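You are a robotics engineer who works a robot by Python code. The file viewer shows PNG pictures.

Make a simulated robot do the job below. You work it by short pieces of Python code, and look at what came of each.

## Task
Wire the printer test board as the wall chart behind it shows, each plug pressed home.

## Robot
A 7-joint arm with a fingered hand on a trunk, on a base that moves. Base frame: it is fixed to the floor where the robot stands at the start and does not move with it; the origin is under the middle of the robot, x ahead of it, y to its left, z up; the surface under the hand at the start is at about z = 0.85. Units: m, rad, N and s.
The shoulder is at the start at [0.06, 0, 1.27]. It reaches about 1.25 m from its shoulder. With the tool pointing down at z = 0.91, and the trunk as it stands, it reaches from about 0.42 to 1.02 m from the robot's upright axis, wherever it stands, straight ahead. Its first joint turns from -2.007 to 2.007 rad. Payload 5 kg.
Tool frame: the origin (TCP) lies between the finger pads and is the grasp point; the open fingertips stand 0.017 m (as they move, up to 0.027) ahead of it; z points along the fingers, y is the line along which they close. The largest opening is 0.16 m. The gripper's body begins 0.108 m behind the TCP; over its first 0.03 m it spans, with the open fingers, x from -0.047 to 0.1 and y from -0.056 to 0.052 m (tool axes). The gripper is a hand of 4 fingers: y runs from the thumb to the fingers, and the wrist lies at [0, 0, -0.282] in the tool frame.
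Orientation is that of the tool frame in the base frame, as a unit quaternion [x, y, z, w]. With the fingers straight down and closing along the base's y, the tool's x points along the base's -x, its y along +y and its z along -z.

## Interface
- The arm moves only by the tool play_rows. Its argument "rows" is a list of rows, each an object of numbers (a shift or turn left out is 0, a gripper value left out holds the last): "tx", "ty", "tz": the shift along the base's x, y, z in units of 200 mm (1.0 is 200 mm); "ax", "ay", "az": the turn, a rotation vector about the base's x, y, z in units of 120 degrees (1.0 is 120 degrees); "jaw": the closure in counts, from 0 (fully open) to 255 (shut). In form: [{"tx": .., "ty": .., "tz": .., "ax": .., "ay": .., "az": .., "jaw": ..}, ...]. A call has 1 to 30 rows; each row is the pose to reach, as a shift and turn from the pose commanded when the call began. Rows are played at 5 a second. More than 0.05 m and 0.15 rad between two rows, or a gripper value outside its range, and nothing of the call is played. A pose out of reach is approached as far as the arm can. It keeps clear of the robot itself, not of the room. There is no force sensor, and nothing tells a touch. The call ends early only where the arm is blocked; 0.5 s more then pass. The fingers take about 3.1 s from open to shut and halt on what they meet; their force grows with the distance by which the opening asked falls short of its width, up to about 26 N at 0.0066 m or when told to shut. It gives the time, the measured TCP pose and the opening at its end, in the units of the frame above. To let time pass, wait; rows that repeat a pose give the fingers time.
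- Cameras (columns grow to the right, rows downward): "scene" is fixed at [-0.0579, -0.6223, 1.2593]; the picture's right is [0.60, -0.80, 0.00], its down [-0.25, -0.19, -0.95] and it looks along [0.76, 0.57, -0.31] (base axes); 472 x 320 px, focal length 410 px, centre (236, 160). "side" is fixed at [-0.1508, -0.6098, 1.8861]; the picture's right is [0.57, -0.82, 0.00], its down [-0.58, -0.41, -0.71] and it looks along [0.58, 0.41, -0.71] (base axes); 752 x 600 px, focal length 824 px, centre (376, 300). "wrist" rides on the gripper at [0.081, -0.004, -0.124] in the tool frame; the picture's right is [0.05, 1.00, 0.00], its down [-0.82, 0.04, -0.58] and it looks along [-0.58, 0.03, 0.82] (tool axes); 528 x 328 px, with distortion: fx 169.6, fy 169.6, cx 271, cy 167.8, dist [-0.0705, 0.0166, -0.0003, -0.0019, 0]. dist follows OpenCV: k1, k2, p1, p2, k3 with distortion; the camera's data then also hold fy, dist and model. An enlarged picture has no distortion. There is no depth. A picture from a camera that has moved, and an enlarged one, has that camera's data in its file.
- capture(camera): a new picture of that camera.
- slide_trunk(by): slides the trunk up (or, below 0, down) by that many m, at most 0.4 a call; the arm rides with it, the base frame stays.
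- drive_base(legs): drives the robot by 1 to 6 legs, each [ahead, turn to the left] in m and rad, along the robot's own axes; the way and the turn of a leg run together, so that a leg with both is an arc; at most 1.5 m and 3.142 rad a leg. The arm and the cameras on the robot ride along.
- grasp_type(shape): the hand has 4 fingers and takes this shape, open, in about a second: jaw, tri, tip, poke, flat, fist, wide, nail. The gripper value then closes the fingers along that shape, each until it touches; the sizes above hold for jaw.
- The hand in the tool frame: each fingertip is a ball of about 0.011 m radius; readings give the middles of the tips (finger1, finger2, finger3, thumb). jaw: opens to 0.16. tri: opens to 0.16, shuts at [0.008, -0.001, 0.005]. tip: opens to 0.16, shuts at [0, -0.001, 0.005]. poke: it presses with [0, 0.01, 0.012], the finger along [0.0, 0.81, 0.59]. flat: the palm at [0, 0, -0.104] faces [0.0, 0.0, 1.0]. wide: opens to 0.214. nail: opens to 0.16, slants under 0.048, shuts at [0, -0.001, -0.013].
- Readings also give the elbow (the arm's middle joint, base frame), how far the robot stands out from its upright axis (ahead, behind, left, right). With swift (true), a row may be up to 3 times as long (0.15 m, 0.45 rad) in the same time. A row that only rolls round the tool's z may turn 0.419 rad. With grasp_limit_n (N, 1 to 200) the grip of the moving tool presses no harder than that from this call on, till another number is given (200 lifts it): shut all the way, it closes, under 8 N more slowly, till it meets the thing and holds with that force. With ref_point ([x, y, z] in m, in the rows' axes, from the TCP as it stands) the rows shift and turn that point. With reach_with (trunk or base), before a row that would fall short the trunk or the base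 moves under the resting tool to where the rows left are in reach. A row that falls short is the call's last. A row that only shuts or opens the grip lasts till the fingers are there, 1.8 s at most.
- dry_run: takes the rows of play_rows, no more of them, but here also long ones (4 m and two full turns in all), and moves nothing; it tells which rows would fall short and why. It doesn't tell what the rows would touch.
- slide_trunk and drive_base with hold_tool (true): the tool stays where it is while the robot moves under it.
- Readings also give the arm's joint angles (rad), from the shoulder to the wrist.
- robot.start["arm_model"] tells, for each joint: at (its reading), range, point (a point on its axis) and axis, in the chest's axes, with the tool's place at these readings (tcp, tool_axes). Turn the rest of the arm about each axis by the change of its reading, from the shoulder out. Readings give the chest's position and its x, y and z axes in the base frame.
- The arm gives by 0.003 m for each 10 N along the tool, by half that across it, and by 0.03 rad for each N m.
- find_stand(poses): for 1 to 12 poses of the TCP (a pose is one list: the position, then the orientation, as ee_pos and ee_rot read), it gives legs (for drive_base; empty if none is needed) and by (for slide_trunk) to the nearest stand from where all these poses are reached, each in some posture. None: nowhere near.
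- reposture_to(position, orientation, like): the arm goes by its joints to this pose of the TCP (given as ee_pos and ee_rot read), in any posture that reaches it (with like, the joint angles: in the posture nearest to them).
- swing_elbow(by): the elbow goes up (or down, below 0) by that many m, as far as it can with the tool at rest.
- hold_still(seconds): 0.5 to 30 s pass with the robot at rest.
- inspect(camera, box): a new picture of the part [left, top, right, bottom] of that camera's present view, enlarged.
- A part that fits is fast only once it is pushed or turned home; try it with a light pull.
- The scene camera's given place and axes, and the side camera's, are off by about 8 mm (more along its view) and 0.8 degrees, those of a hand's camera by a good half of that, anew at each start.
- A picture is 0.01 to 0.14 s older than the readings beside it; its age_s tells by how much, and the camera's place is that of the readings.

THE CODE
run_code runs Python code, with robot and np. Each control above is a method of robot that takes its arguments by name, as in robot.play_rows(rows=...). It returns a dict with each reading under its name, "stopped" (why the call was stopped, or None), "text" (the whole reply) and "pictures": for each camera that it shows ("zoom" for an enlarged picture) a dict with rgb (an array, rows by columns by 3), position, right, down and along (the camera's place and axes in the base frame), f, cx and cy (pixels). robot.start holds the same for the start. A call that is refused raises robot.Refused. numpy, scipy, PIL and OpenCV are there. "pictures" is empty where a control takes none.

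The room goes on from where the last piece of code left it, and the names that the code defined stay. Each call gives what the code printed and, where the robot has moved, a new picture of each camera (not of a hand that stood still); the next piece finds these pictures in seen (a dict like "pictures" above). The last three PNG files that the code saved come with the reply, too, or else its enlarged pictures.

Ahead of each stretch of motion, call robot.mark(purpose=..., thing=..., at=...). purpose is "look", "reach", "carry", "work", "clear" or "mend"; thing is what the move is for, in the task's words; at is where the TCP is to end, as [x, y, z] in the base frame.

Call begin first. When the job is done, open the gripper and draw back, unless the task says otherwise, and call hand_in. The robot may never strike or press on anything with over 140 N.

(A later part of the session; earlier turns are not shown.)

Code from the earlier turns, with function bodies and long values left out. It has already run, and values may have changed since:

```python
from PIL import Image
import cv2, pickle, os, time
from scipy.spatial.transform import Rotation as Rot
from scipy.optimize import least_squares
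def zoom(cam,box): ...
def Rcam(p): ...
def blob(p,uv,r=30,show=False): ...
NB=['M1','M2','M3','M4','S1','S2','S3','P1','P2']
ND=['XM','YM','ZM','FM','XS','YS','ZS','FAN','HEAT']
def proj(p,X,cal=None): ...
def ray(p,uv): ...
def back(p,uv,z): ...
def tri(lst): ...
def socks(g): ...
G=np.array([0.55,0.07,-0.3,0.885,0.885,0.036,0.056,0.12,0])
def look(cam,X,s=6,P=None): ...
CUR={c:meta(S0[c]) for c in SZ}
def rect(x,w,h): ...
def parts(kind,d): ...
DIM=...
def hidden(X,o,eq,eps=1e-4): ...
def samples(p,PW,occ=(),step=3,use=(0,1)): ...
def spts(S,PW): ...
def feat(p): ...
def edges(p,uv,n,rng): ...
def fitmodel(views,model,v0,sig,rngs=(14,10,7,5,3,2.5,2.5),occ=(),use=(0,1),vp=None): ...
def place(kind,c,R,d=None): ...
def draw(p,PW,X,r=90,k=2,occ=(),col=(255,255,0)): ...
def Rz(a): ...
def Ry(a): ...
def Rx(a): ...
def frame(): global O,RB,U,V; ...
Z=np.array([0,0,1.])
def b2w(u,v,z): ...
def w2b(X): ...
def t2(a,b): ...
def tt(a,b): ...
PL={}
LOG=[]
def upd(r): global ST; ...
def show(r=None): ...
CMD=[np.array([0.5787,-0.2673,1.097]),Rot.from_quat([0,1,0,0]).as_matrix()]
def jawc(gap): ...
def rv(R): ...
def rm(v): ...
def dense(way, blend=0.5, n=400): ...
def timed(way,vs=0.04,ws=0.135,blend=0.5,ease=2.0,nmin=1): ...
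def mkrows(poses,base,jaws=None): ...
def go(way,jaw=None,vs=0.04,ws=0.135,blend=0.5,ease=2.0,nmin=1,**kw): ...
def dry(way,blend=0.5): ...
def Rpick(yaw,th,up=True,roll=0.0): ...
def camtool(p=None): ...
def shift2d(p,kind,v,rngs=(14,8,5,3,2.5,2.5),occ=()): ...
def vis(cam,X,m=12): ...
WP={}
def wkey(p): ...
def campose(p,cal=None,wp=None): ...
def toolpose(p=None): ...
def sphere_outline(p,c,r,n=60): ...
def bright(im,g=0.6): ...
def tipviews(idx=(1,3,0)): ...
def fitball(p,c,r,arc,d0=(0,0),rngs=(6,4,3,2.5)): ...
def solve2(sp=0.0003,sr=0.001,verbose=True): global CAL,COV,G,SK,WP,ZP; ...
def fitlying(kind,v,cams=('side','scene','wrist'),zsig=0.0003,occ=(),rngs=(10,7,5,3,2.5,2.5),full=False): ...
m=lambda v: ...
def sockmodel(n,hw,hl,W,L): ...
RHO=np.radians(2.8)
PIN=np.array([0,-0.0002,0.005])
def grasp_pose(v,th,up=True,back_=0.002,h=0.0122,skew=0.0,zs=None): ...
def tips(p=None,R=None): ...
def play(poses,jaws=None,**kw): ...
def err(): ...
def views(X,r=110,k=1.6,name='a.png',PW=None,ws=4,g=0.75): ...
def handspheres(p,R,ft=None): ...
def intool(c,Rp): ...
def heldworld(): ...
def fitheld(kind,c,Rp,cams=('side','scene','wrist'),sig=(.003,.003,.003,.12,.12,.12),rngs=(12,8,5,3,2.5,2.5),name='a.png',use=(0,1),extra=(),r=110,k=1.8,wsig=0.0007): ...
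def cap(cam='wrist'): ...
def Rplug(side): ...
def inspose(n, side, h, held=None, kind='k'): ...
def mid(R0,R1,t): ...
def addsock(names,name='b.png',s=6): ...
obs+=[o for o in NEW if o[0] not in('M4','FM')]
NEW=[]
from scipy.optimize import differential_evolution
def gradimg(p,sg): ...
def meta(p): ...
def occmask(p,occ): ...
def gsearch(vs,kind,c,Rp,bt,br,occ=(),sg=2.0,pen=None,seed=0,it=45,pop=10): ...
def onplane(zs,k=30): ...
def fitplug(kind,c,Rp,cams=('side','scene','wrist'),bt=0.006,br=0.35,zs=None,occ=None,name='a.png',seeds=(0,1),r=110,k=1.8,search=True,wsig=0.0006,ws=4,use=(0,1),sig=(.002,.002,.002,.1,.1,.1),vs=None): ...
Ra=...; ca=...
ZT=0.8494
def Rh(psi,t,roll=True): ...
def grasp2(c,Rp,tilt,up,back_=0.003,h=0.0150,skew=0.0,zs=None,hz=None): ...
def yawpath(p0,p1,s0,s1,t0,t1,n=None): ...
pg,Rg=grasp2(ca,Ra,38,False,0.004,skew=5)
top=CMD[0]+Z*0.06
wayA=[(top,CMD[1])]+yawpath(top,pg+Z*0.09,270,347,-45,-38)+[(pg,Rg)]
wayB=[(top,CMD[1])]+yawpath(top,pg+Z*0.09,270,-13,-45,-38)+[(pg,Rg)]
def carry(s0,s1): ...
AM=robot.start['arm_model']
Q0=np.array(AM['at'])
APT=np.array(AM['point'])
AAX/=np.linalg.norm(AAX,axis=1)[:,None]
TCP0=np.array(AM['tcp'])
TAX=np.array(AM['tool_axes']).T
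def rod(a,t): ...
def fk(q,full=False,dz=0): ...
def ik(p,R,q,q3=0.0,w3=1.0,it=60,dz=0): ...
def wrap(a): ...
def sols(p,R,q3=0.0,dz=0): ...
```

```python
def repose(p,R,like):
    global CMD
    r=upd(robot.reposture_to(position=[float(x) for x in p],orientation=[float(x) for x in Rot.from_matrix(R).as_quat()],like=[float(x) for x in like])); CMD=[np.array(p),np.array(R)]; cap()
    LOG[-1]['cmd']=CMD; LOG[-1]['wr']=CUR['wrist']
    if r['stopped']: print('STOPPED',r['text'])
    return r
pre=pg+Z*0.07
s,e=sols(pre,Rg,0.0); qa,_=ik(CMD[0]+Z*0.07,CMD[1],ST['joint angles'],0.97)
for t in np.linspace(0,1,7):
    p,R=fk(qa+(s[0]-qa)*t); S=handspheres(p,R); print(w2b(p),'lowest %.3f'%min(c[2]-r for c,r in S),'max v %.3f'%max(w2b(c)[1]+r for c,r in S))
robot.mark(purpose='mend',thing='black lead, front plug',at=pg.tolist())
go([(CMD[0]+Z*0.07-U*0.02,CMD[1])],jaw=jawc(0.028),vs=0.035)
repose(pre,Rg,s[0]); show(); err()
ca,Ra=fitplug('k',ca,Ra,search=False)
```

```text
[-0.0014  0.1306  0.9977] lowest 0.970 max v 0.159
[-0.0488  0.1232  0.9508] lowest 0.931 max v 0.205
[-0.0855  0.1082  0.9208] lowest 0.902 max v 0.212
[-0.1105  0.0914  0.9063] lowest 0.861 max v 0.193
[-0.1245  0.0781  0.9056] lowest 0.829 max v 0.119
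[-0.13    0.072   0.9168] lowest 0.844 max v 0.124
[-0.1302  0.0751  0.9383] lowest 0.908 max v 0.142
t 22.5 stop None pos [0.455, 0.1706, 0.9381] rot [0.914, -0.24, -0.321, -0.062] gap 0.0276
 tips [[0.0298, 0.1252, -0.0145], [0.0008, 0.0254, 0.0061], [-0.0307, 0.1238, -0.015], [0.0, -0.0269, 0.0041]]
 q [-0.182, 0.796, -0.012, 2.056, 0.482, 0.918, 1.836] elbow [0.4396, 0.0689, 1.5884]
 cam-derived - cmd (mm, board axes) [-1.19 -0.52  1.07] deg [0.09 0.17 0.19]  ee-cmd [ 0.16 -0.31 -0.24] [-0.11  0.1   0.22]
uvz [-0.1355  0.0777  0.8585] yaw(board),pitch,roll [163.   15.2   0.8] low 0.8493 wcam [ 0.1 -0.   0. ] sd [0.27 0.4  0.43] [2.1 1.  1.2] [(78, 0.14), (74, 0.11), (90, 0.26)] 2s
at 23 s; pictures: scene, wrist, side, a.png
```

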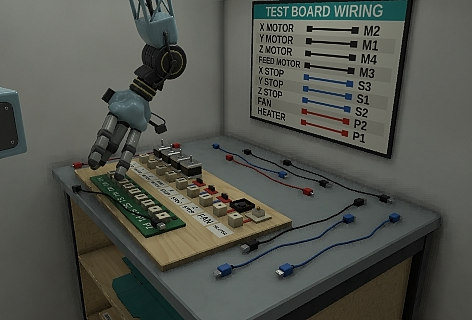

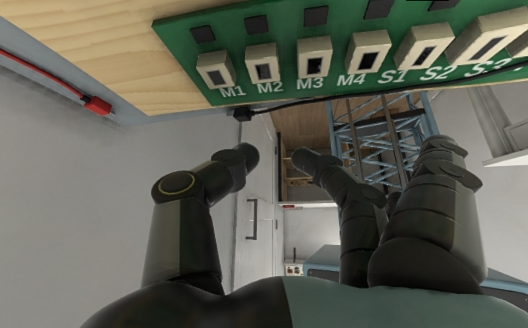

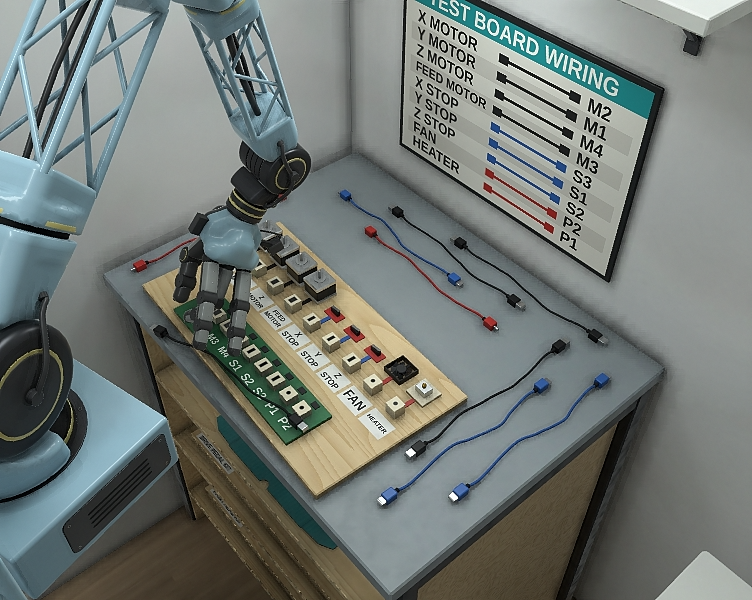

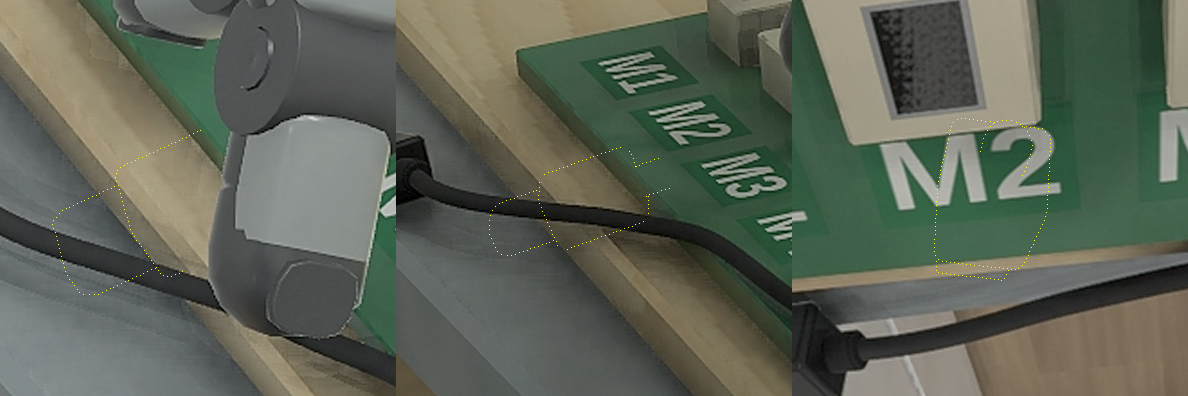

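```python
G_HOME=G.copy(); O_H,U_H,V_H,RB_H=O.copy(),U.copy(),V.copy(),RB.copy(); SK_H={k:v.copy() for k,v in SK.items()}
Ps=dict(CUR['side'],cam='side'); Pc=dict(CUR['scene'],cam='scene')
def findholes(cam,guess,r=45):
    out={}
    for n,X in guess.items():
        z=look(cam,X); q=proj(z,X)[0]; b=blob(z,q,r if cam=='side' else int(r*0.7))
        if b is not None: out[n]=back(z,b,G[3])
    return out
def fitboard(found):
    def f(v):
        g=G.copy(); g[:3]=v; S=socks(g); return np.concatenate([(S[n]-X)[:2] for n,X in found])*1e3
    s=least_squares(f,G[:3],loss='cauchy',f_scale=0.4,x_scale=0.01); s=least_squares(f,s.x,loss='cauchy',f_scale=0.4,x_scale=0.01)
    return s.x,np.abs(s.fun).reshape(-1,2).max(1).round(1)
g0={'P2':back(Ps,(302,408),G[3]),'HEAT':back(Ps,(396,404),G[3]),'FM':back(Ps,(294,299),G[3])}
fd=findholes('side',g0); v=least_squares(lambda v:np.concatenate([(socks(np.r_[v,G[3:]])[n]-X)[:2] for n,X in fd.items()]),G[:3]).x
S=socks(np.r_[v,G[3:]]); fd=findholes('side',{n:S[n] for n in('P2','P1','S3','S2','S1','HEAT','FAN','ZS','YS','XS','FM','ZM')}); G[:3]=v
v,res=fitboard(list(fd.items())); print(v,np.degrees(v[2]),res,'shift (home axes)',(np.r_[v[:2],0]-O_H)@RB_H,'turn',np.degrees(v[2]-G_HOME[2]))
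G[:3]=v; SK=socks(G); frame()
Image.fromarray(zoom('side',[100,230,400,470])['rgb']).save('a.png')
Image.fromarray(cv2.resize(bright(zoom('scene',[40,140,200,250])['rgb'],0.7),None,fx=2,fy=2,interpolation=cv2.INTER_CUBIC)).save('b.png')
```

```text
[ 0.4685  0.0554 -0.3083] -17.666489142136435 [0.  0.  0.  0.  0.  0.  0.  0.  0.  0.  0.1 0. ] shift (home axes) [-0.0818 -0.0307  0.    ] turn 0.20719595764555523
at 23 s; pictures: a.png, b.png
```

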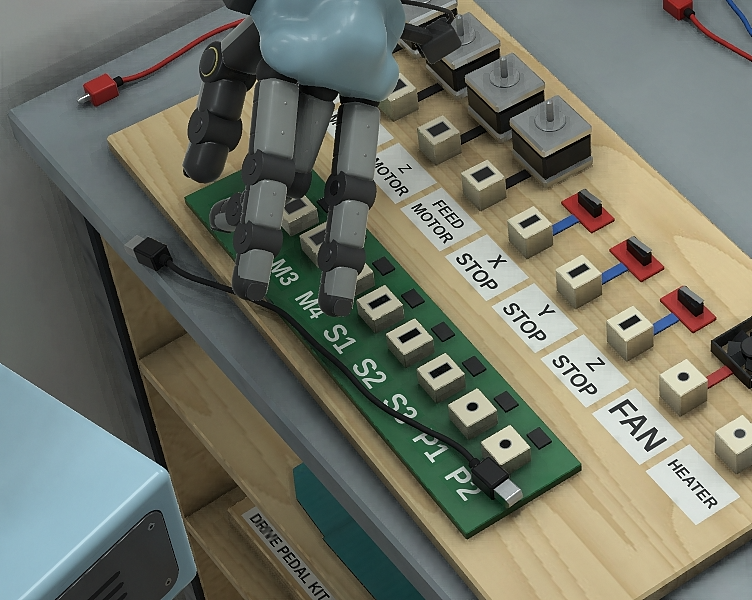

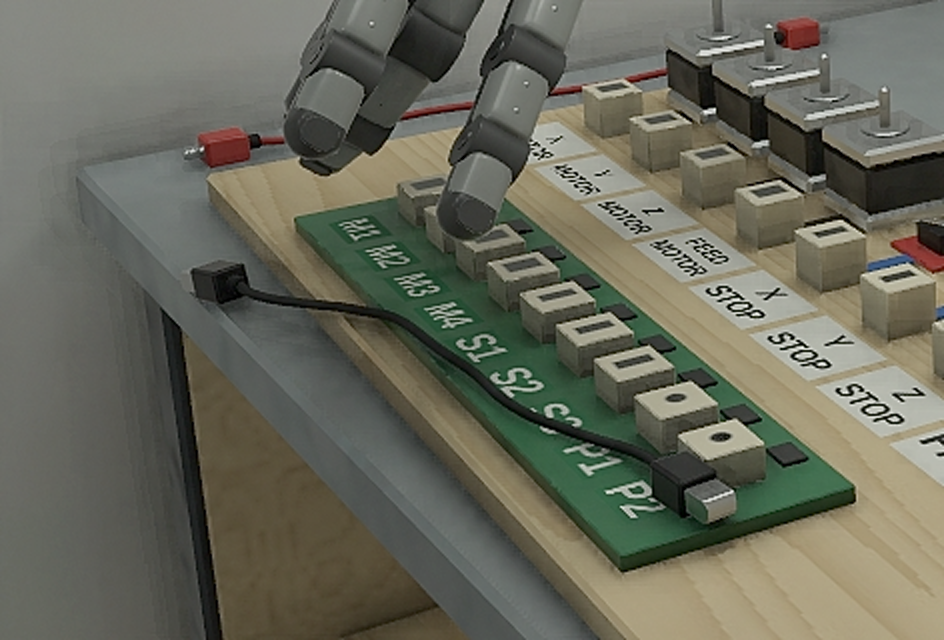

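```python
za=zoom('side',[255,280,455,440]); zb=zoom('scene',[130,175,290,255])
Image.fromarray(za['rgb']).save('a.png'); Image.fromarray(cv2.resize(bright(zb['rgb'],0.7),None,fx=2,fy=2,interpolation=cv2.INTER_CUBIC)).save('b.png')
TC=[back(Ps,p,ZT) for p in((103,274),(352,152),(664,369),(393,597))]
e=TC[1]-TC[0]+TC[2]-TC[3]; tht=np.arctan2(e[1],e[0]); RT=Rz(tht); print(np.degrees(tht),[t@RT for t in TC])
for a,b in(((400,145),(500,235)),((609,282),(780,317))): print(tri([(Ps,a),(Pc,np.array(b)/2)])[0]@RT)
zw=zoom('side',[290,90,415,190]); Image.fromarray(bright(zw['rgb'],0.8)).save('c.png'); zw2=zoom('scene',[185,95,265,150])
```

```text
-14.55182039122838 [array([0.3572, 0.5288, 0.8494]), array([0.9453, 0.5288, 0.8494]), array([ 0.9428, -0.2708,  0.8494]), array([ 0.3505, -0.2708,  0.8494])]
[0.9487 0.3825 0.9419]
[ 0.9488 -0.1312  0.9407]
at 23 s; pictures: a.png, b.png, c.png
```

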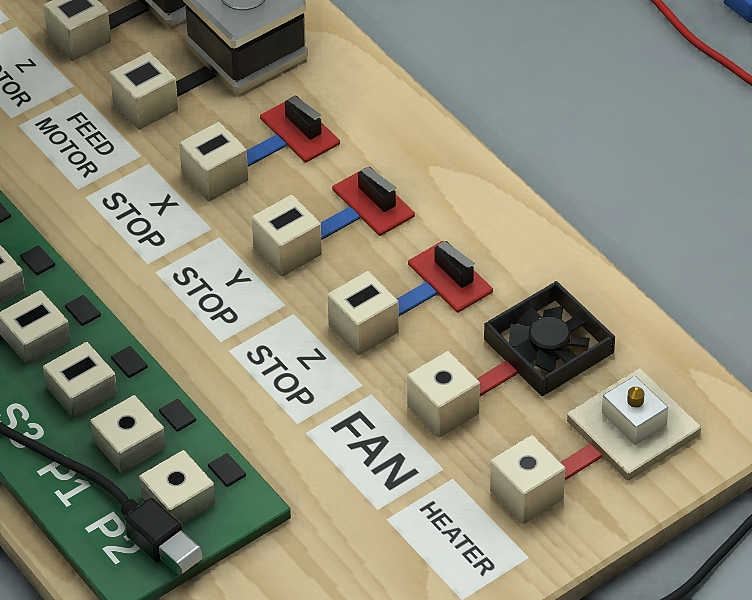

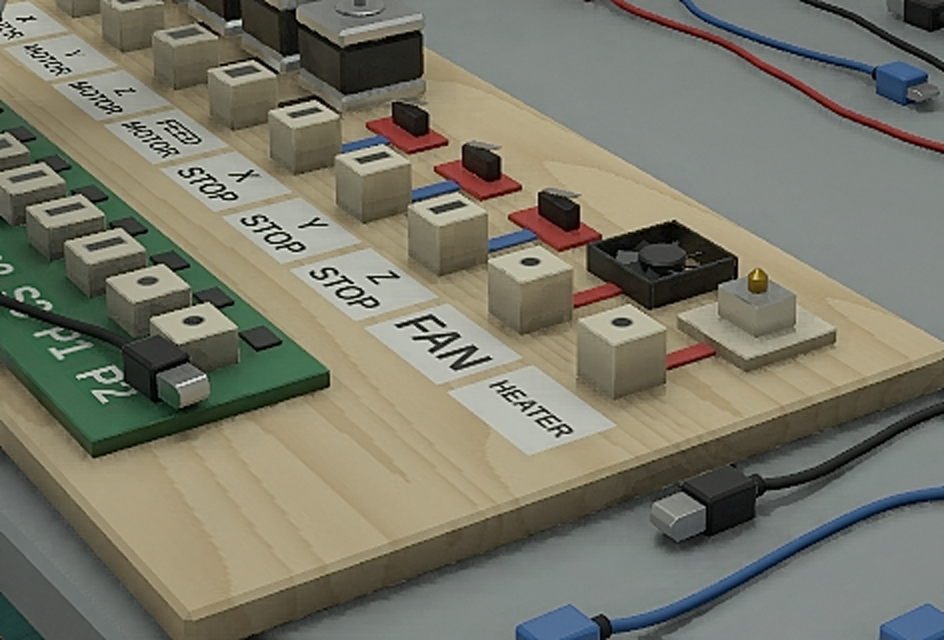

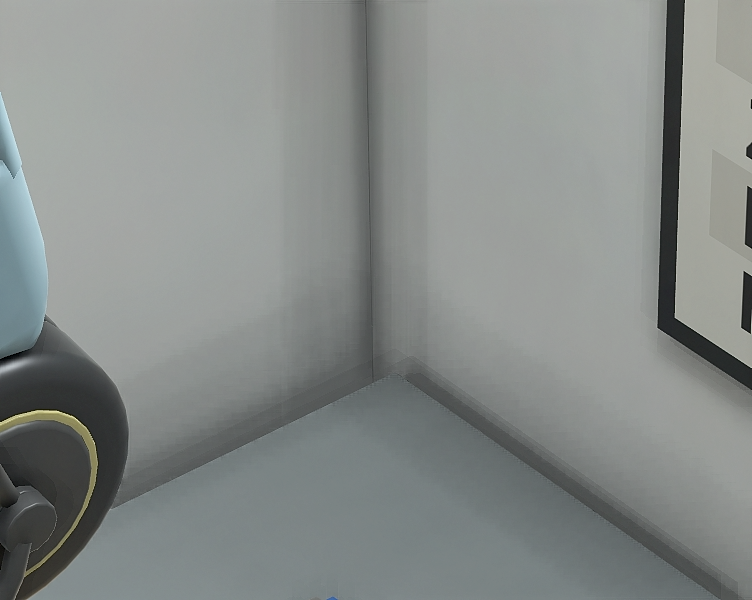

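```python
for n,a,b in(('pcb R back',(290,512),(329,373)),('pcb R front',(130,598),(93,443)),('fan',(543,376),(648,281)),('nozzle',(636,388),(758,268)),('lever',(470,268),(580,196)),('heat plate',(631,473),(741,363)),('wood',(752,480),(944,352))): print(n,t2(a,b))
o,d=ray(zw,(369,200)); ol,dl=o@RT,d@RT
for ut in(0.955,0.96,0.965): print('corner',ol+dl*(ut-ol[0])/dl[0])
def boxes():
    Bx=[]
    def bb(n,u0,u1,v0,v1,z1,z0=0.8): Bx.append((n,b2w((u0+u1)/2,(v0+v1)/2,(z0+z1)/2),RB,np.array([u1-u0,v1-v0,z1-z0])/2))
    def tb(n,u0,u1,v0,v1,z0,z1): Bx.append((n,RT@np.array([u0+u1,v0+v1,z0+z1])/2,RT,np.array([u1-u0,v1-v0,z1-z0])/2))
    tb('table',0.352,0.946,-0.272,0.53,0,ZT); tb('backwall',0.955,1.3,-1.5,1,0,3); tb('chart',0.948,1.0,-0.135,0.386,0.938,1.4); tb('leftwall',-1,1.3,WALLV,1,0,3); tb('shelf',0.70,1,-1,-0.05,1.33,1.45)
    bb('board',-0.061,0.228,-0.27,0.27,0.8616); bb('pcb',-0.05,0.034,-0.18,0.18,0.868)
    for n in NB+ND:
        u,v,_=w2b(SK[n]); bb('sock'+n,u-0.011,u+0.011,v-0.011,v+0.011,G[3])
        if n in NB: bb('ic'+n,0.017,0.029,v-0.006,v+0.006,0.8705)
        elif n[-1]=='M': bb('motor'+n,0.153,0.196,v-0.021,v+0.021,0.902); bb('shaft'+n,0.171,0.178,v-0.003,v+0.003,0.923)
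        elif n[-1]=='S': bb('switch'+n,0.156,0.172,v-0.012,v+0.012,0.88); bb('swb'+n,0.152,0.176,v-0.02,v+0.02,0.864)
        elif n=='FAN': bb('fan',0.152,0.195,v-0.021,v+0.021,0.874)
        else: bb('heater',0.16,0.186,v-0.012,v+0.012,0.886); bb('hb',0.152,0.195,v-0.021,v+0.021,0.867)
        if n in DONE: bb('plug'+n,u-0.0075,u+0.0075,v-0.0075,v+0.0075,G[3]+0.028)
    for n,v in PL.items():
        if n not in GONE: Bx.append(('lying'+n,v[:3],Rz(v[3]),np.array([0.018,0.0075,0.007])))
    return Bx
WALLV=0.55; DONE=[]; GONE=['K1a','K1b']
def FT(gap,sq=0.0):
    idle=np.array([0.123,-0.0135])+sq*np.array([-0.027,0.0175])
    return np.array([[0.03,idle[0],idle[1]],[0,gap/2+0.0103,0.006],[-0.03,idle[0],idle[1]],[0,-gap/2-0.0122,0.004]])
def handmodel(ft):
    ft=np.array(ft); S=[]
    def seg(n,a,b,r,k):
        for t in np.linspace(0,1,k): S.append((n,*(a+(b-a)*t),r))
    def chain(n,tip,base,r,al,pip,w):
        sg=np.sign(tip[1]); dr=np.array([0,-sg*np.sin(al),np.cos(al)]); dors=np.array([0,sg*np.cos(al),np.sin(al)]); d=tip-dr*0.026
        seg(n,tip,d,r,4); seg(n+'mid',d,pip,r+0.0005,5); seg(n+'prox',pip,base,r+0.001,7)
        for x in(-1,1):
            S.append((n+'nail',*(tip+dr*0.008+dors*(r-0.0005)+[x*w,0,0]),0.001))
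            for a in np.arange(8)*np.pi/4:
                S.append((n+'DIP',*(d+[x*(r-0.001),(r+0.0013)*np.cos(a),(r+0.0013)*np.sin(a)]),0.001)); S.append((n+'PIP',*(pip+[x*(r-0.001),(r+0.002)*np.cos(a),(r+0.002)*np.sin(a)]),0.001))
    f2,th=ft[1],ft[3]
    chain('finger',f2,np.array([0,0.033,-0.11]),0.0103,np.radians(47-(f2[1]-0.025)*650),np.array([0,0.058+0.2*(f2[1]-0.025),-0.05]),0.0055)
    chain('thumb',th,np.array([0,-0.029,-0.105]),0.0122,np.radians(28-(-th[1]-0.0275)*650),np.array([0,-0.061+0.12*(th[1]+0.0275),-0.0535]),0.007)
    for t in(ft[0],ft[2]):
        b=np.array([t[0],0.035,-0.11]); seg('idle',t,b,0.0108,13); S.append(('idlePIP',*(b+(t-b)*0.49),0.014)); S.append(('idleDIP',*(b+(t-b)*0.79),0.0135))
    for x in(-0.025,0,0.025):
        for y in(-0.035,0,0.03):
            for z in(-0.126,-0.15): S.append(('palm',x,y,z,0.023))
    S.append(('camera',0.088,-0.004,-0.138,0.02)); S.append(('camera',0.065,-0.004,-0.14,0.012))
    S.append(('wrist',0,0,-0.19,0.042)); S.append(('wrist',0,0,-0.23,0.058)); S.append(('wrist',0,0,-0.282,0.068))
    return [s[0] for s in S],np.array([s[1:4] for s in S],float),np.array([s[4] for s in S],float)
def clear(poses,ft,ignore=(),top=6,held=None,kind='k',verbose=True):
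    names,C,Rr=handmodel(ft)
    if held is not None:
        P=np.vstack(parts(kind,DIM[kind])[:2])@held[1].T+held[0]; names=names+['HELD']*len(P); C=np.vstack([C,P]); Rr=np.r_[Rr,np.zeros(len(P))]
    X=np.array([C@R.T+p for p,R in poses]); res={}; un=sorted(set(names)); idx={n:np.array([i for i,m in enumerate(names) if m==n]) for n in un}
    for bn,c,R,h in boxes():
        q=np.abs((X-c)@R)-h; d=np.linalg.norm(np.maximum(q,0),axis=-1)+np.minimum(q.max(-1),0)-Rr
        if d.min()>0.03: continue
        for n in un:
            if any(n.startswith(a) and bn.startswith(b) for a,b in ignore): continue
            dd=d[:,idx[n]].min(1); res[n,bn]=(dd.min(),int(dd.argmin()))
    out=sorted(res.items(),key=lambda x:x[1][0])
    if verbose: print('  clearance mm:',', '.join('%s/%s %.1f@%d'%(k[0],k[1],v[0]*1e3,v[1]) for k,v in out[:top] if v[0]<0.03),'of',len(poses))
    return out[0][1][0] if out else 0.03
def fine(way,blend=0.5,start=None): return timed([tuple(start or CMD)]+list(way),0.006,0.03,blend,0)
def safego(way,ft,margin=0.004,ignore=(),held=None,kind='k',**kw):
    m=clear(fine(way,kw.get('blend',0.5)),ft,ignore,held=held,kind=kind)
    assert m>=margin,'too close: not moved'
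    r=dry(way,kw.get('blend',0.5)) if not kw.pop('nodry',False) else None
    assert r is None or 'every row is in reach' in r['text'],'out of reach: not moved'
    return go(way,**kw)
def dry(way,blend=0.5):
    ps=timed([tuple(CMD)]+list(way),0.04,0.135,blend,0)
    idx=np.unique(np.linspace(0,len(ps)-1,min(30,len(ps))).round().astype(int))
    r=robot.dry_run(rows=mkrows([ps[i] for i in idx],CMD)); print('  dry',len(ps),'rows:',r['text'].split('\n')[0]); return r
Rp_=Rh(0,8); c0=b2w(0.117-0.011-0.0113-0.004,-0.001,0.8795); p0=c0-Rp_@PIN
way=[(CMD[0]+Z*0.03+U*0.03,mid(CMD[1],Rp_,0.3)),(p0+Z*0.07-U*0.01,Rp_),(p0,Rp_)]
clear(fine(way),FT(0.0895)); clear(fine(way),FT(0.028)); dry(way)
```

```text
pcb R back (array([ 0.0326, -0.1757,  0.8707]), array([0.0001, 0.0001]))
pcb R front (array([-0.0435, -0.1678,  0.8661]), array([0.0033, 0.0033]))
fan (array([ 0.1553, -0.1854,  0.875 ]), array([0.0004, 0.0004]))
nozzle (array([ 0.1739, -0.2232,  0.8901]), array([0.0001, 0.0001]))
lever (array([ 0.1647, -0.1258,  0.8834]), array([0.001, 0.001]))
heat plate (array([ 0.1547, -0.242 ,  0.8676]), array([0.0015, 0.0015]))
wood (array([ 0.192 , -0.2871,  0.8802]), array([0.0078, 0.0078]))
corner [0.955  0.5412 0.911 ]
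corner [0.96   0.5474 0.9058]
corner [0.965  0.5535 0.9007]
  clearance mm: thumb/sockFM 2.7@42, thumb/board 3.9@42, thumbnail/board 4.1@42, finger/sockYS 5.1@42, thumbnail/sockFM 5.6@42, fingernail/board 6.6@42 of 43
  clearance mm: thumbnail/board 2.8@42, fingernail/board 3.9@42, thumb/board 5.4@42, fingerDIP/sockYS 6.3@42, finger/board 7.8@42, thumbDIP/sockFM 8.2@42 of 43
  dry 8 rows: every row is in reach
at 23 s; pictures: scene, wrist, side
```

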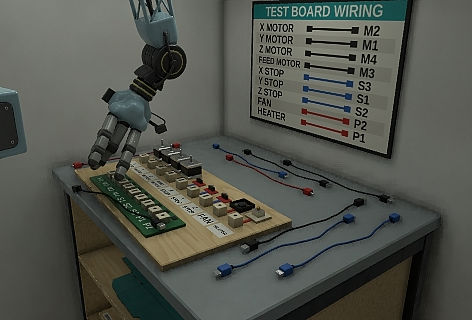

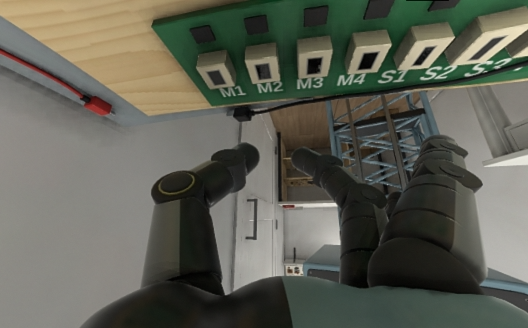

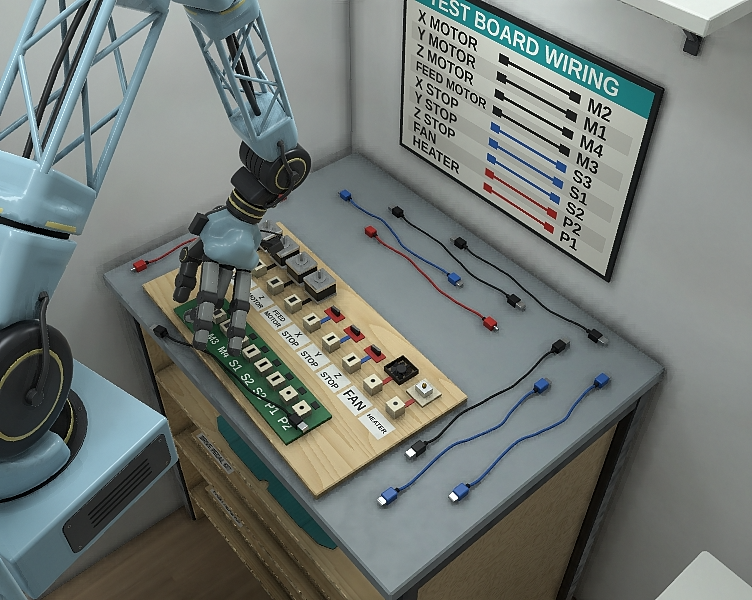

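```python
print(t2((389,519),(449,393)),t2((307,432),(366,326)),t2((525,558),(615,425)))
WALLV=0.543
robot.mark(purpose='mend',thing='test board, back to its place',at=p0.tolist())
way=[(CMD[0]+Z*0.03+U*0.04,mid(CMD[1],Rp_,0.4)),(p0+Z*0.06-U*0.01,Rp_),(p0+Z*0.03-U*0.005,Rp_)]
safego(way,FT(0.06),jaw=jawc(0.0895),vs=0.03,ws=0.12); show(); err(); print([w2b(t) for t in tips(*CMD)])
```

```text
(array([ 0.065 , -0.1986,  0.8638]), array([0.0001, 0.0001])) (array([ 0.0645, -0.143 ,  0.8651]), array([0.0001, 0.0001])) (array([ 0.0967, -0.2482,  0.8649]), array([0.0004, 0.0004]))
  clearance mm: thumbnail/sockFM 15.8@37, fingernail/sockYS 18.0@37, thumb/sockFM 18.4@37, finger/sockYS 22.0@37 of 38
  dry 7 rows: every row is in reach
t 25.2 stop None pos [0.5486, 0.0289, 0.9153] rot [0.985, -0.156, 0.063, 0.036] gap 0.089
 tips [[0.0298, 0.1252, -0.0145], [0.0006, 0.0546, 0.0074], [-0.0307, 0.1238, -0.015], [-0.0003, -0.0576, 0.0043]]
 q [-0.297, 0.668, -0.201, 2.314, 0.26, 0.072, 1.77] elbow [0.3892, 0.0915, 1.6387]
 cam-derived - cmd (mm, board axes) [-0.83 -1.05  0.12] deg [-0.08  0.17  0.06]  ee-cmd [-0.68  0.    0.84] [-0.16  0.22 -0.15]
[array([ 0.1116, -0.1253,  0.939 ]), array([ 0.0863, -0.0559,  0.9099]), array([ 0.0517, -0.1239,  0.931 ]), array([0.0857, 0.0564, 0.9074])]
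at 25 s; pictures: scene, wrist, side
```

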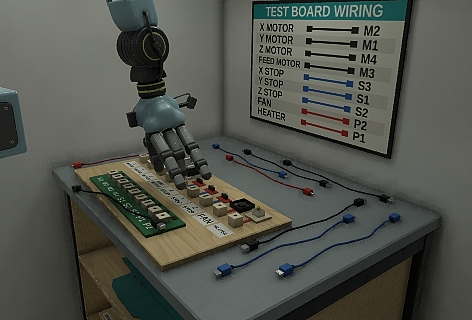

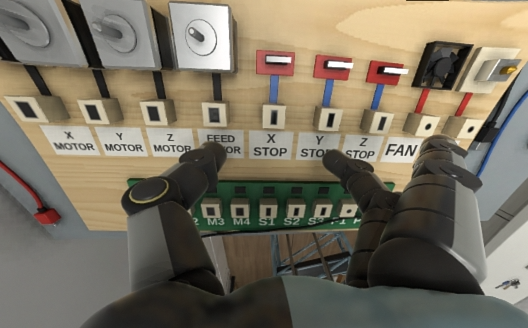

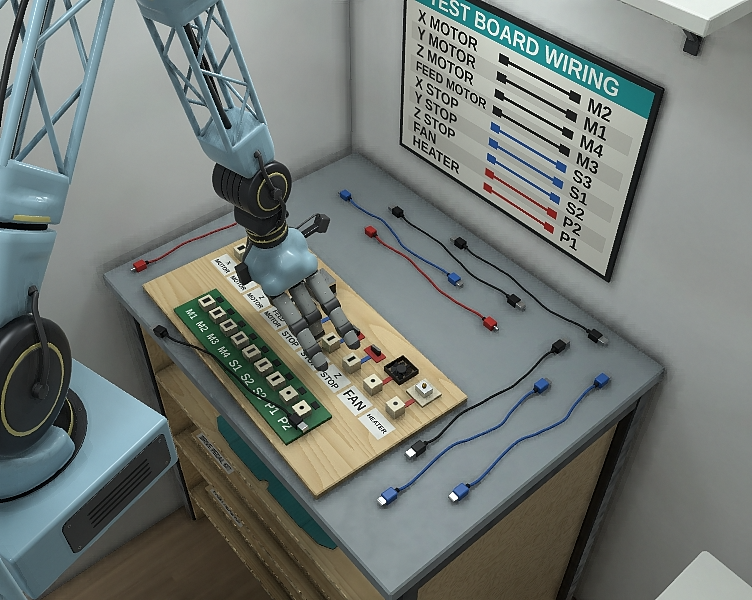

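```python
ZW=0.8647; ZPCB=0.8708
_boxes=boxes
def boxes():
    out=[]
    for n,c,R,h in _boxes():
        dz={'board':ZW-0.8616,'pcb':ZPCB-0.868}.get(n,0.003 if n[:2] in('ic','sw','hb','he','fa') else 0)
        out.append((n,c+Z*dz,R,h))
    return out
Rp_=Rh(1.0,8,False)@Rx(-np.radians(1.5)); c0=b2w(0.117-0.011-0.0113-0.004,-0.0015,0.8802); p0=c0-Rp_@np.array([0,0,0.006])
print([w2b(t) for t in tips(p0,Rp_)]); m=clear(fine([(p0+Z*0.01,Rp_),(p0,Rp_)]),ST['fingertips']); assert m>0.001
dB=O_H-O; p1=p0+U*0.004; p2=p1+dB+U*0.002
r=dry([(p0,Rp_),(p1,Rp_),(p2,Rp_)]); assert 'every' in r['text']
robot.mark(purpose='mend',thing='test board, back to its place',at=p2.tolist())
play(timed([tuple(CMD),(p0+Z*0.01,Rp_),(p0,Rp_)],0.015,ease=1.5)+timed([(p0,Rp_),(p1,Rp_),(p2,Rp_)],0.012,ease=2)); show(); err()
def locate(names,cam='side',G0=None,r=45):
    global SK
    S=socks(G if G0 is None else G0); fd=findholes(cam,{n:S[n] for n in names},r); old=G[:3].copy()
    if G0 is not None: G[:3]=G0[:3]
    v,res=fitboard(list(fd.items())); G[:3]=v; SK=socks(G); frame()
    print('board: from home (mm)',((O-O_H)@RB_H*1e3).round(1)[:2],'turn %.2f'%np.degrees(v[2]-G_HOME[2]),'moved',((v[:2]-old[:2])*1e3).round(2),dict(zip(fd,res.tolist())))
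locate(['M1','M2','M3','M4','S1','S2','P1','P2','HEAT'],G0=G_HOME)
```

```text
[array([ 0.1191, -0.1256,  0.9079]), array([ 0.0922, -0.0561,  0.8803]), array([ 0.0591, -0.1253,  0.8999]), array([0.0894, 0.0561, 0.8803])]
  clearance mm: fingernail/board 2.4@4, finger/sockYS 3.3@4, thumb/board 3.4@4, thumbnail/board 3.9@4, thumb/sockFM 4.3@4, finger/board 5.3@4 of 5
  dry 4 rows: every row is in reach
t 28.4 stop None pos [0.6398, 0.0283, 0.8853] rot [0.987, -0.143, 0.062, 0.024] gap 0.0905
 tips [[0.0298, 0.1252, -0.0145], [0.0002, 0.0543, 0.0061], [-0.0307, 0.1238, -0.015], [-0.0004, -0.0578, 0.0045]]
 q [-0.216, 0.785, -0.155, 2.08, 0.176, 0.178, 1.798] elbow [0.4376, 0.0751, 1.594]
 cam-derived - cmd (mm, board axes) [-7.22 -2.05 -2.23] deg [-0.25  0.72  0.37]  ee-cmd [-6.34 -2.89 -0.84] [-0.22  0.56  0.26]
board: from home (mm) [-6.6 -5.1] turn 0.57 moved [79.37  1.32] {'M1': 0.0, 'M2': 0.0, 'M3': 0.0, 'M4': 0.0, 'S1': 0.0, 'S2': 0.1, 'P1': 0.0, 'P2': 0.0, 'HEAT': 0.0}
at 28 s; pictures: scene, wrist, side, 321_zoom.png, 322_zoom.png, 323_zoom.png
```

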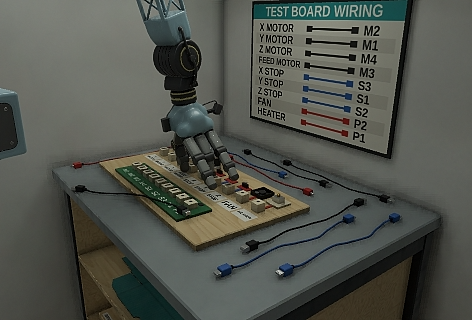

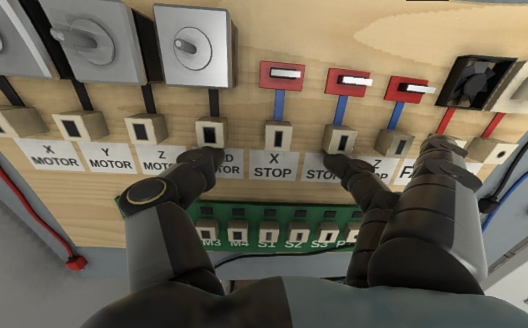

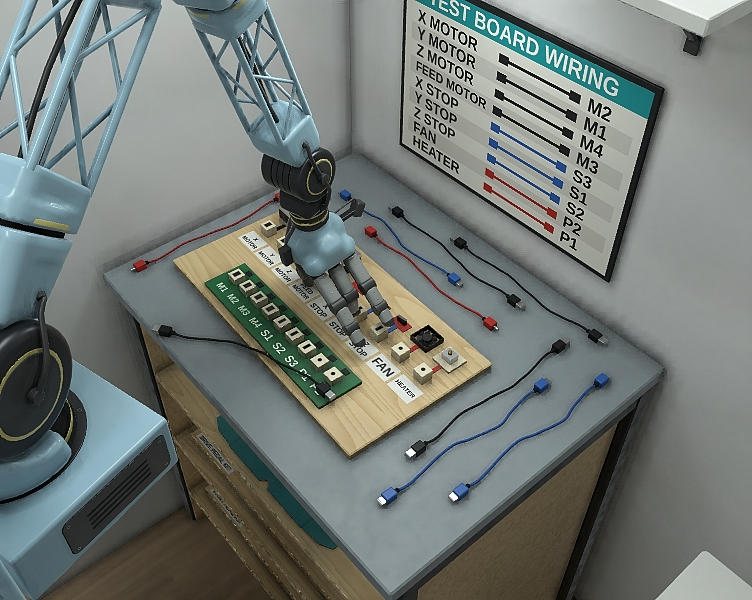

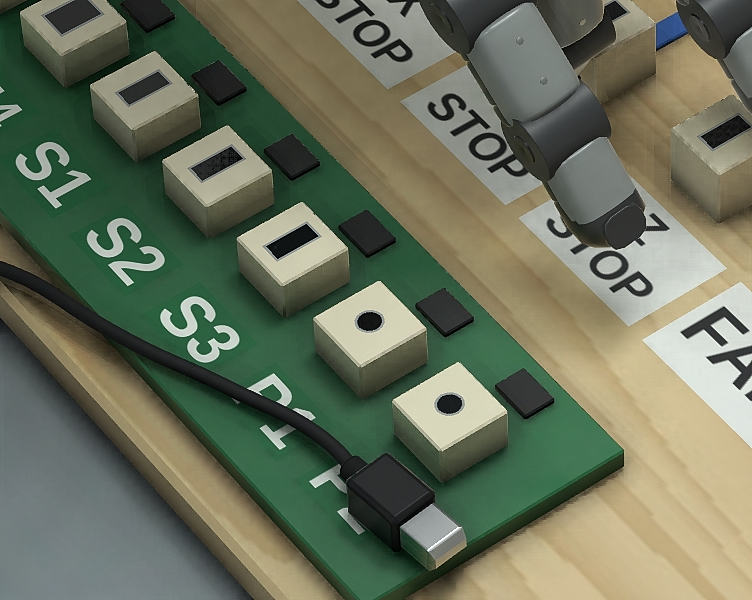

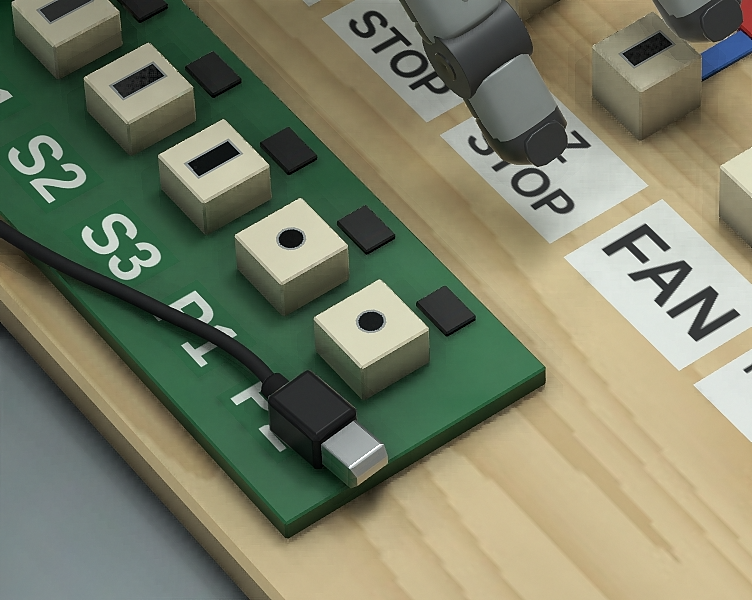

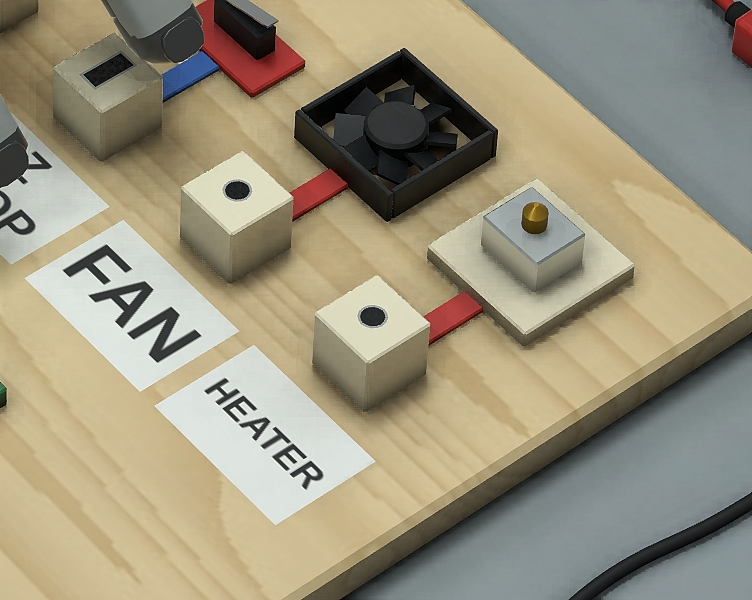

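```python
Xa=tri([(Ps,(164,330)),(Pc,(80,188))])[0]; print(w2b(Xa))
ca,Ra=fitplug('k',Xa,RB@Rz(np.radians(125))@Ry(0.1),cams=('side','scene'),br=(0.5,0.3,0.4),bt=0.008,zs=ZT)
print('to table edge',(ca@RT)[0]-0.352)
Image.fromarray(zoom('side',[130,270,370,430])['rgb']).save('b.png')
```

```text
[-0.155   0.1285  0.857 ]
scores [np.float64(0.615), np.float64(0.617)]
uvz [-0.1544  0.1247  0.8564] yaw(board),pitch,roll [125.7   1.3   1. ] low 0.8493 wcam [0. 0. 0.] sd [0.14 0.21 0.2 ] [1.5 0.7 0.8] [(111, 0.87), (69, 0.81)] 13s
to table edge 0.01580841121669113
at 28 s; pictures: a.png, b.png
```

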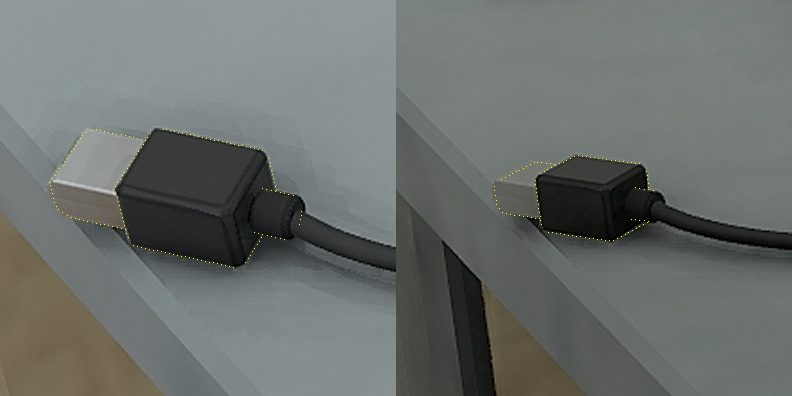

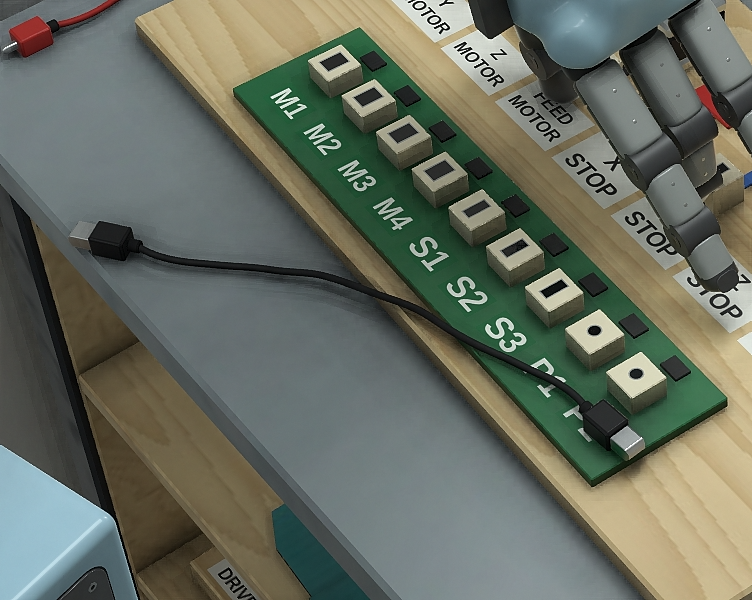

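```python
pe=CMD[0]+U*0.006+V*0.005; Rp_=CMD[1]
pg,Rg=grasp2(ca,Ra,40,False,0.002,h=0.0150)
way=[(pe-U*0.016-V*0.003+Z*0.002,Rp_),(pe-U*0.03+Z*0.075,Rp_),(pg+Z*0.11+U*0.05,mid(Rp_,Rg,0.8)),(pg+Z*0.06,Rg),(pg+Z*0.022,Rg)]
st=(pe-U*0.016-V*0.003+Z*0.002,Rp_)
m1=clear(fine(way[1:],start=st),FT(0.089)); m2=clear(fine(way[2:],start=way[1]),FT(0.028)); clear([(pg,Rg)],FT(0.028)); r=dry(way)
assert m1>0.002 and m2>0.004 and 'every' in r['text']
robot.mark(purpose='mend',thing='test board, back to its place',at=pe.tolist())
play(timed([tuple(CMD),(pe,Rp_)],0.008,ease=1))
robot.mark(purpose='reach',thing='black lead, front plug',at=pg.tolist())
ps=timed([tuple(CMD)]+way,0.035,0.12,ease=2.5)
play(ps,[None if p[2]<0.925 and i<8 else jawc(0.028) for i,(p,R) in enumerate(ps)]); show(); err()
locate(['S2','S3','P1','P2','HEAT','FAN','ZS','YS','XS'])
ca,Ra=fitplug('k',ca,Ra,bt=0.003,br=0.15,zs=ZT,seeds=(0,))
```

```text
ball centres above plug axis 7.9 mm, yaw 126
  clearance mm: thumb/sockFM 2.4@0, finger/sockYS 3.5@0, fingernail/sockYS 5.1@0, thumbnail/sockFM 7.0@0, fingernail/board 11.6@0, thumb/board 11.7@0 of 64
  clearance mm: thumbnail/table 21.4@52, fingernail/table 24.0@52, thumb/table 24.6@52, finger/table 27.0@52 of 53
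  clearance mm: thumbnail/table -0.6@0, thumb/table 2.6@0, finger/table 5.3@0, fingernail/table 6.2@0, thumbDIP/table 13.2@0, fingerDIP/table 16.5@0 of 1
  dry 12 rows: every row is in reach
t 33.1 stop None pos [0.4388, 0.2148, 0.8896] rot [0.767, -0.542, -0.292, -0.181] gap 0.0277
 tips [[0.0306, 0.1254, -0.0145], [0.0002, 0.0257, 0.0068], [-0.03, 0.1249, -0.0147], [-0.0002, -0.027, 0.0038]]
 q [0.122, 0.876, 0.248, 2.278, 1.089, 0.529, 1.775] elbow [0.4688, -0.0394, 1.5572]
 cam-derived - cmd (mm, board axes) [-1.54 -0.86 -0.37] deg [-0.02  0.12  0.22]  ee-cmd [ 0.27 -2.16 -0.63] [0.03 0.13 0.13]
board: from home (mm) [-1.5 -3.1] turn 0.56 moved [5.49 0.31] {'S2': 0.0, 'S3': 0.0, 'P1': 0.0, 'P2': 0.0, 'HEAT': 0.0, 'FAN': 0.0, 'ZS': 0.0, 'YS': 0.0, 'XS': 0.0}
scores [np.float64(0.483)]
uvz [-0.1599  0.123   0.8565] yaw(board),pitch,roll [127.9   1.5   1.4] low 0.8492 wcam [-0.2 -0.2 -0.3] sd [0.37 0.63 0.3 ] [0.8 1.  0.5] [(29, 0.93), (98, 0.77)] 8s
at 33 s; pictures: scene, wrist, side, a.png
```

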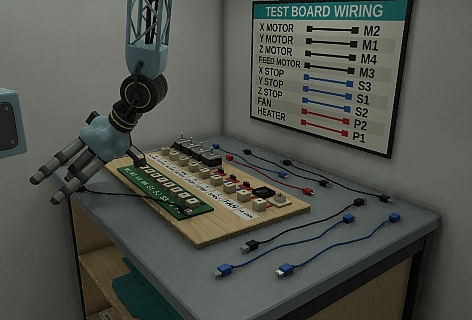

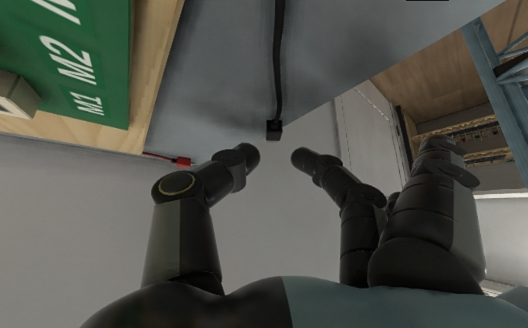

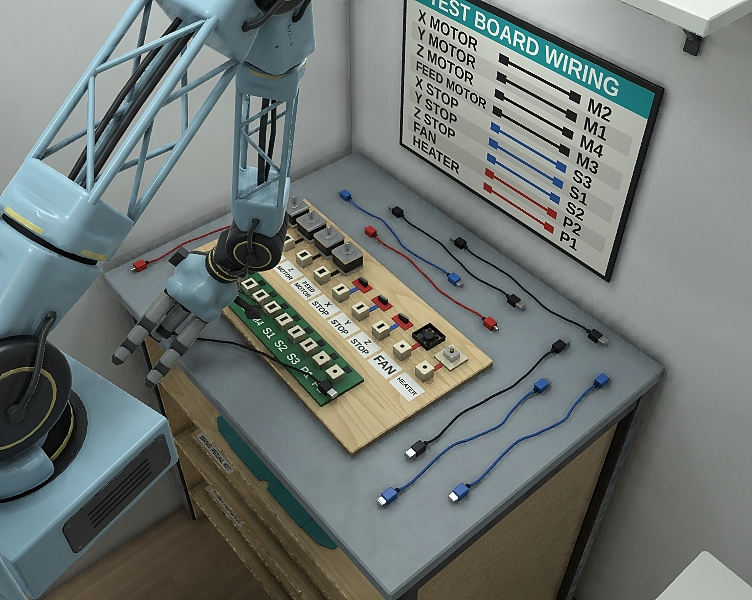

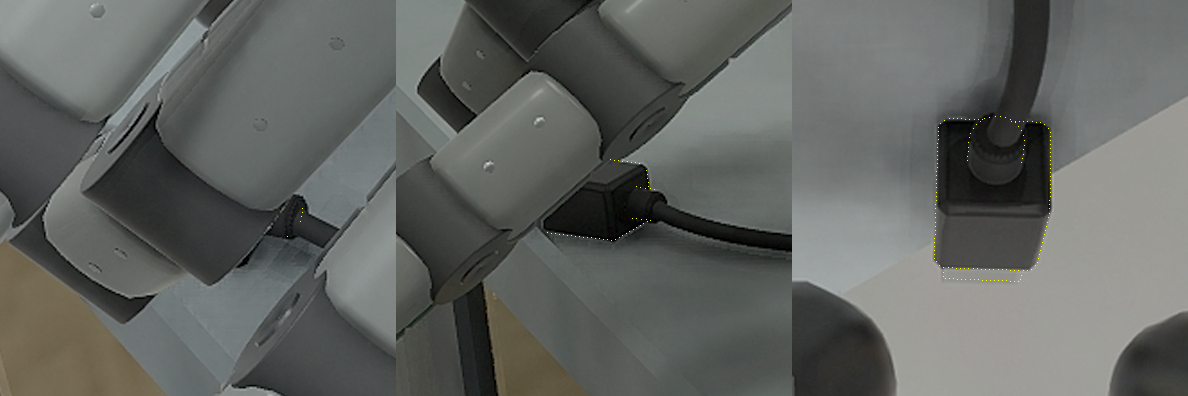

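```python
def offs():
    p,R=toolpose(); pf,Rf=fk(ST['joint angles']); print('  fk-cmd',((pf-CMD[0])@RB*1e3).round(2)); return p-CMD[0]
e=offs()*np.array([0.8,0.8,0.5])
pg,Rg=grasp2(ca,Ra,40,False,0.002,h=0.0147); pg=pg-e
clear(fine([(pg,Rg)]),FT(0.028))
robot.mark(purpose='reach',thing='black lead, front plug',at=pg.tolist())
go([(pg,Rg)],vs=0.012,ease=1.5); err(); offs()
play([(pg,Rg)],255,grasp_limit_n=5); show(); err()
ch,Rhd=fitplug('k',ca,Ra,bt=0.004,br=0.15,seeds=(0,),cams=('scene','wrist'))
def rel(c,Rp): 
    T=[(Rp.T@(t-c)*1e3).round(1) for t in tips()]; print('  finger, thumb in plug frame',T[1],T[3])
rel(ch,Rhd)
```

```text
fk-cmd [-1.44 -0.55 -0.51]
ball centres above plug axis 7.6 mm, yaw 128
  clearance mm: thumbnail/table -0.7@3, thumb/table 2.5@3, fingernail/table 4.8@3, finger/table 4.9@3, thumbDIP/table 13.1@3, fingerDIP/table 15.9@3 of 4
 cam-derived - cmd (mm, board axes) [-0.52  1.14  1.9 ] deg [ 0.52 -0.04  0.05]  ee-cmd [0.19 0.66 0.98] [ 0.32 -0.04  0.18]
  fk-cmd [-0.52  0.63  1.38]
t 35.7 stop None pos [0.442, 0.2194, 0.869] rot [0.778, -0.526, -0.293, -0.18] gap 0.0116
 tips [[0.0305, 0.1209, -0.0119], [0.0003, 0.0131, 0.0061], [-0.0303, 0.1214, -0.0111], [-0.0004, -0.0199, 0.0036]]
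 q [0.117, 0.925, 0.248, 2.243, 1.077, 0.52, 1.744] elbow [0.4797, -0.0363, 1.5355]
 cam-derived - cmd (mm, board axes) [-0.24  1.71  2.65] deg [ 0.55 -0.16 -0.02]  ee-cmd [0.88 2.13 0.88] [ 0.46 -0.31  0.08]
scores [np.float64(0.345)]
uvz [-0.1574  0.1272  0.8569] yaw(board),pitch,roll [134.8   1.9   4.5] low 0.8493 wcam [-0.  -0.   0.1] sd [0.8  1.28 0.78] [1.2 0.6 0.9] [(68, 0.81)] 5s
  finger, thumb in plug frame [-0.6 16.4  8.2] [ -4.7 -16.2  12. ]
at 36 s; pictures: scene, wrist, side, a.png
```

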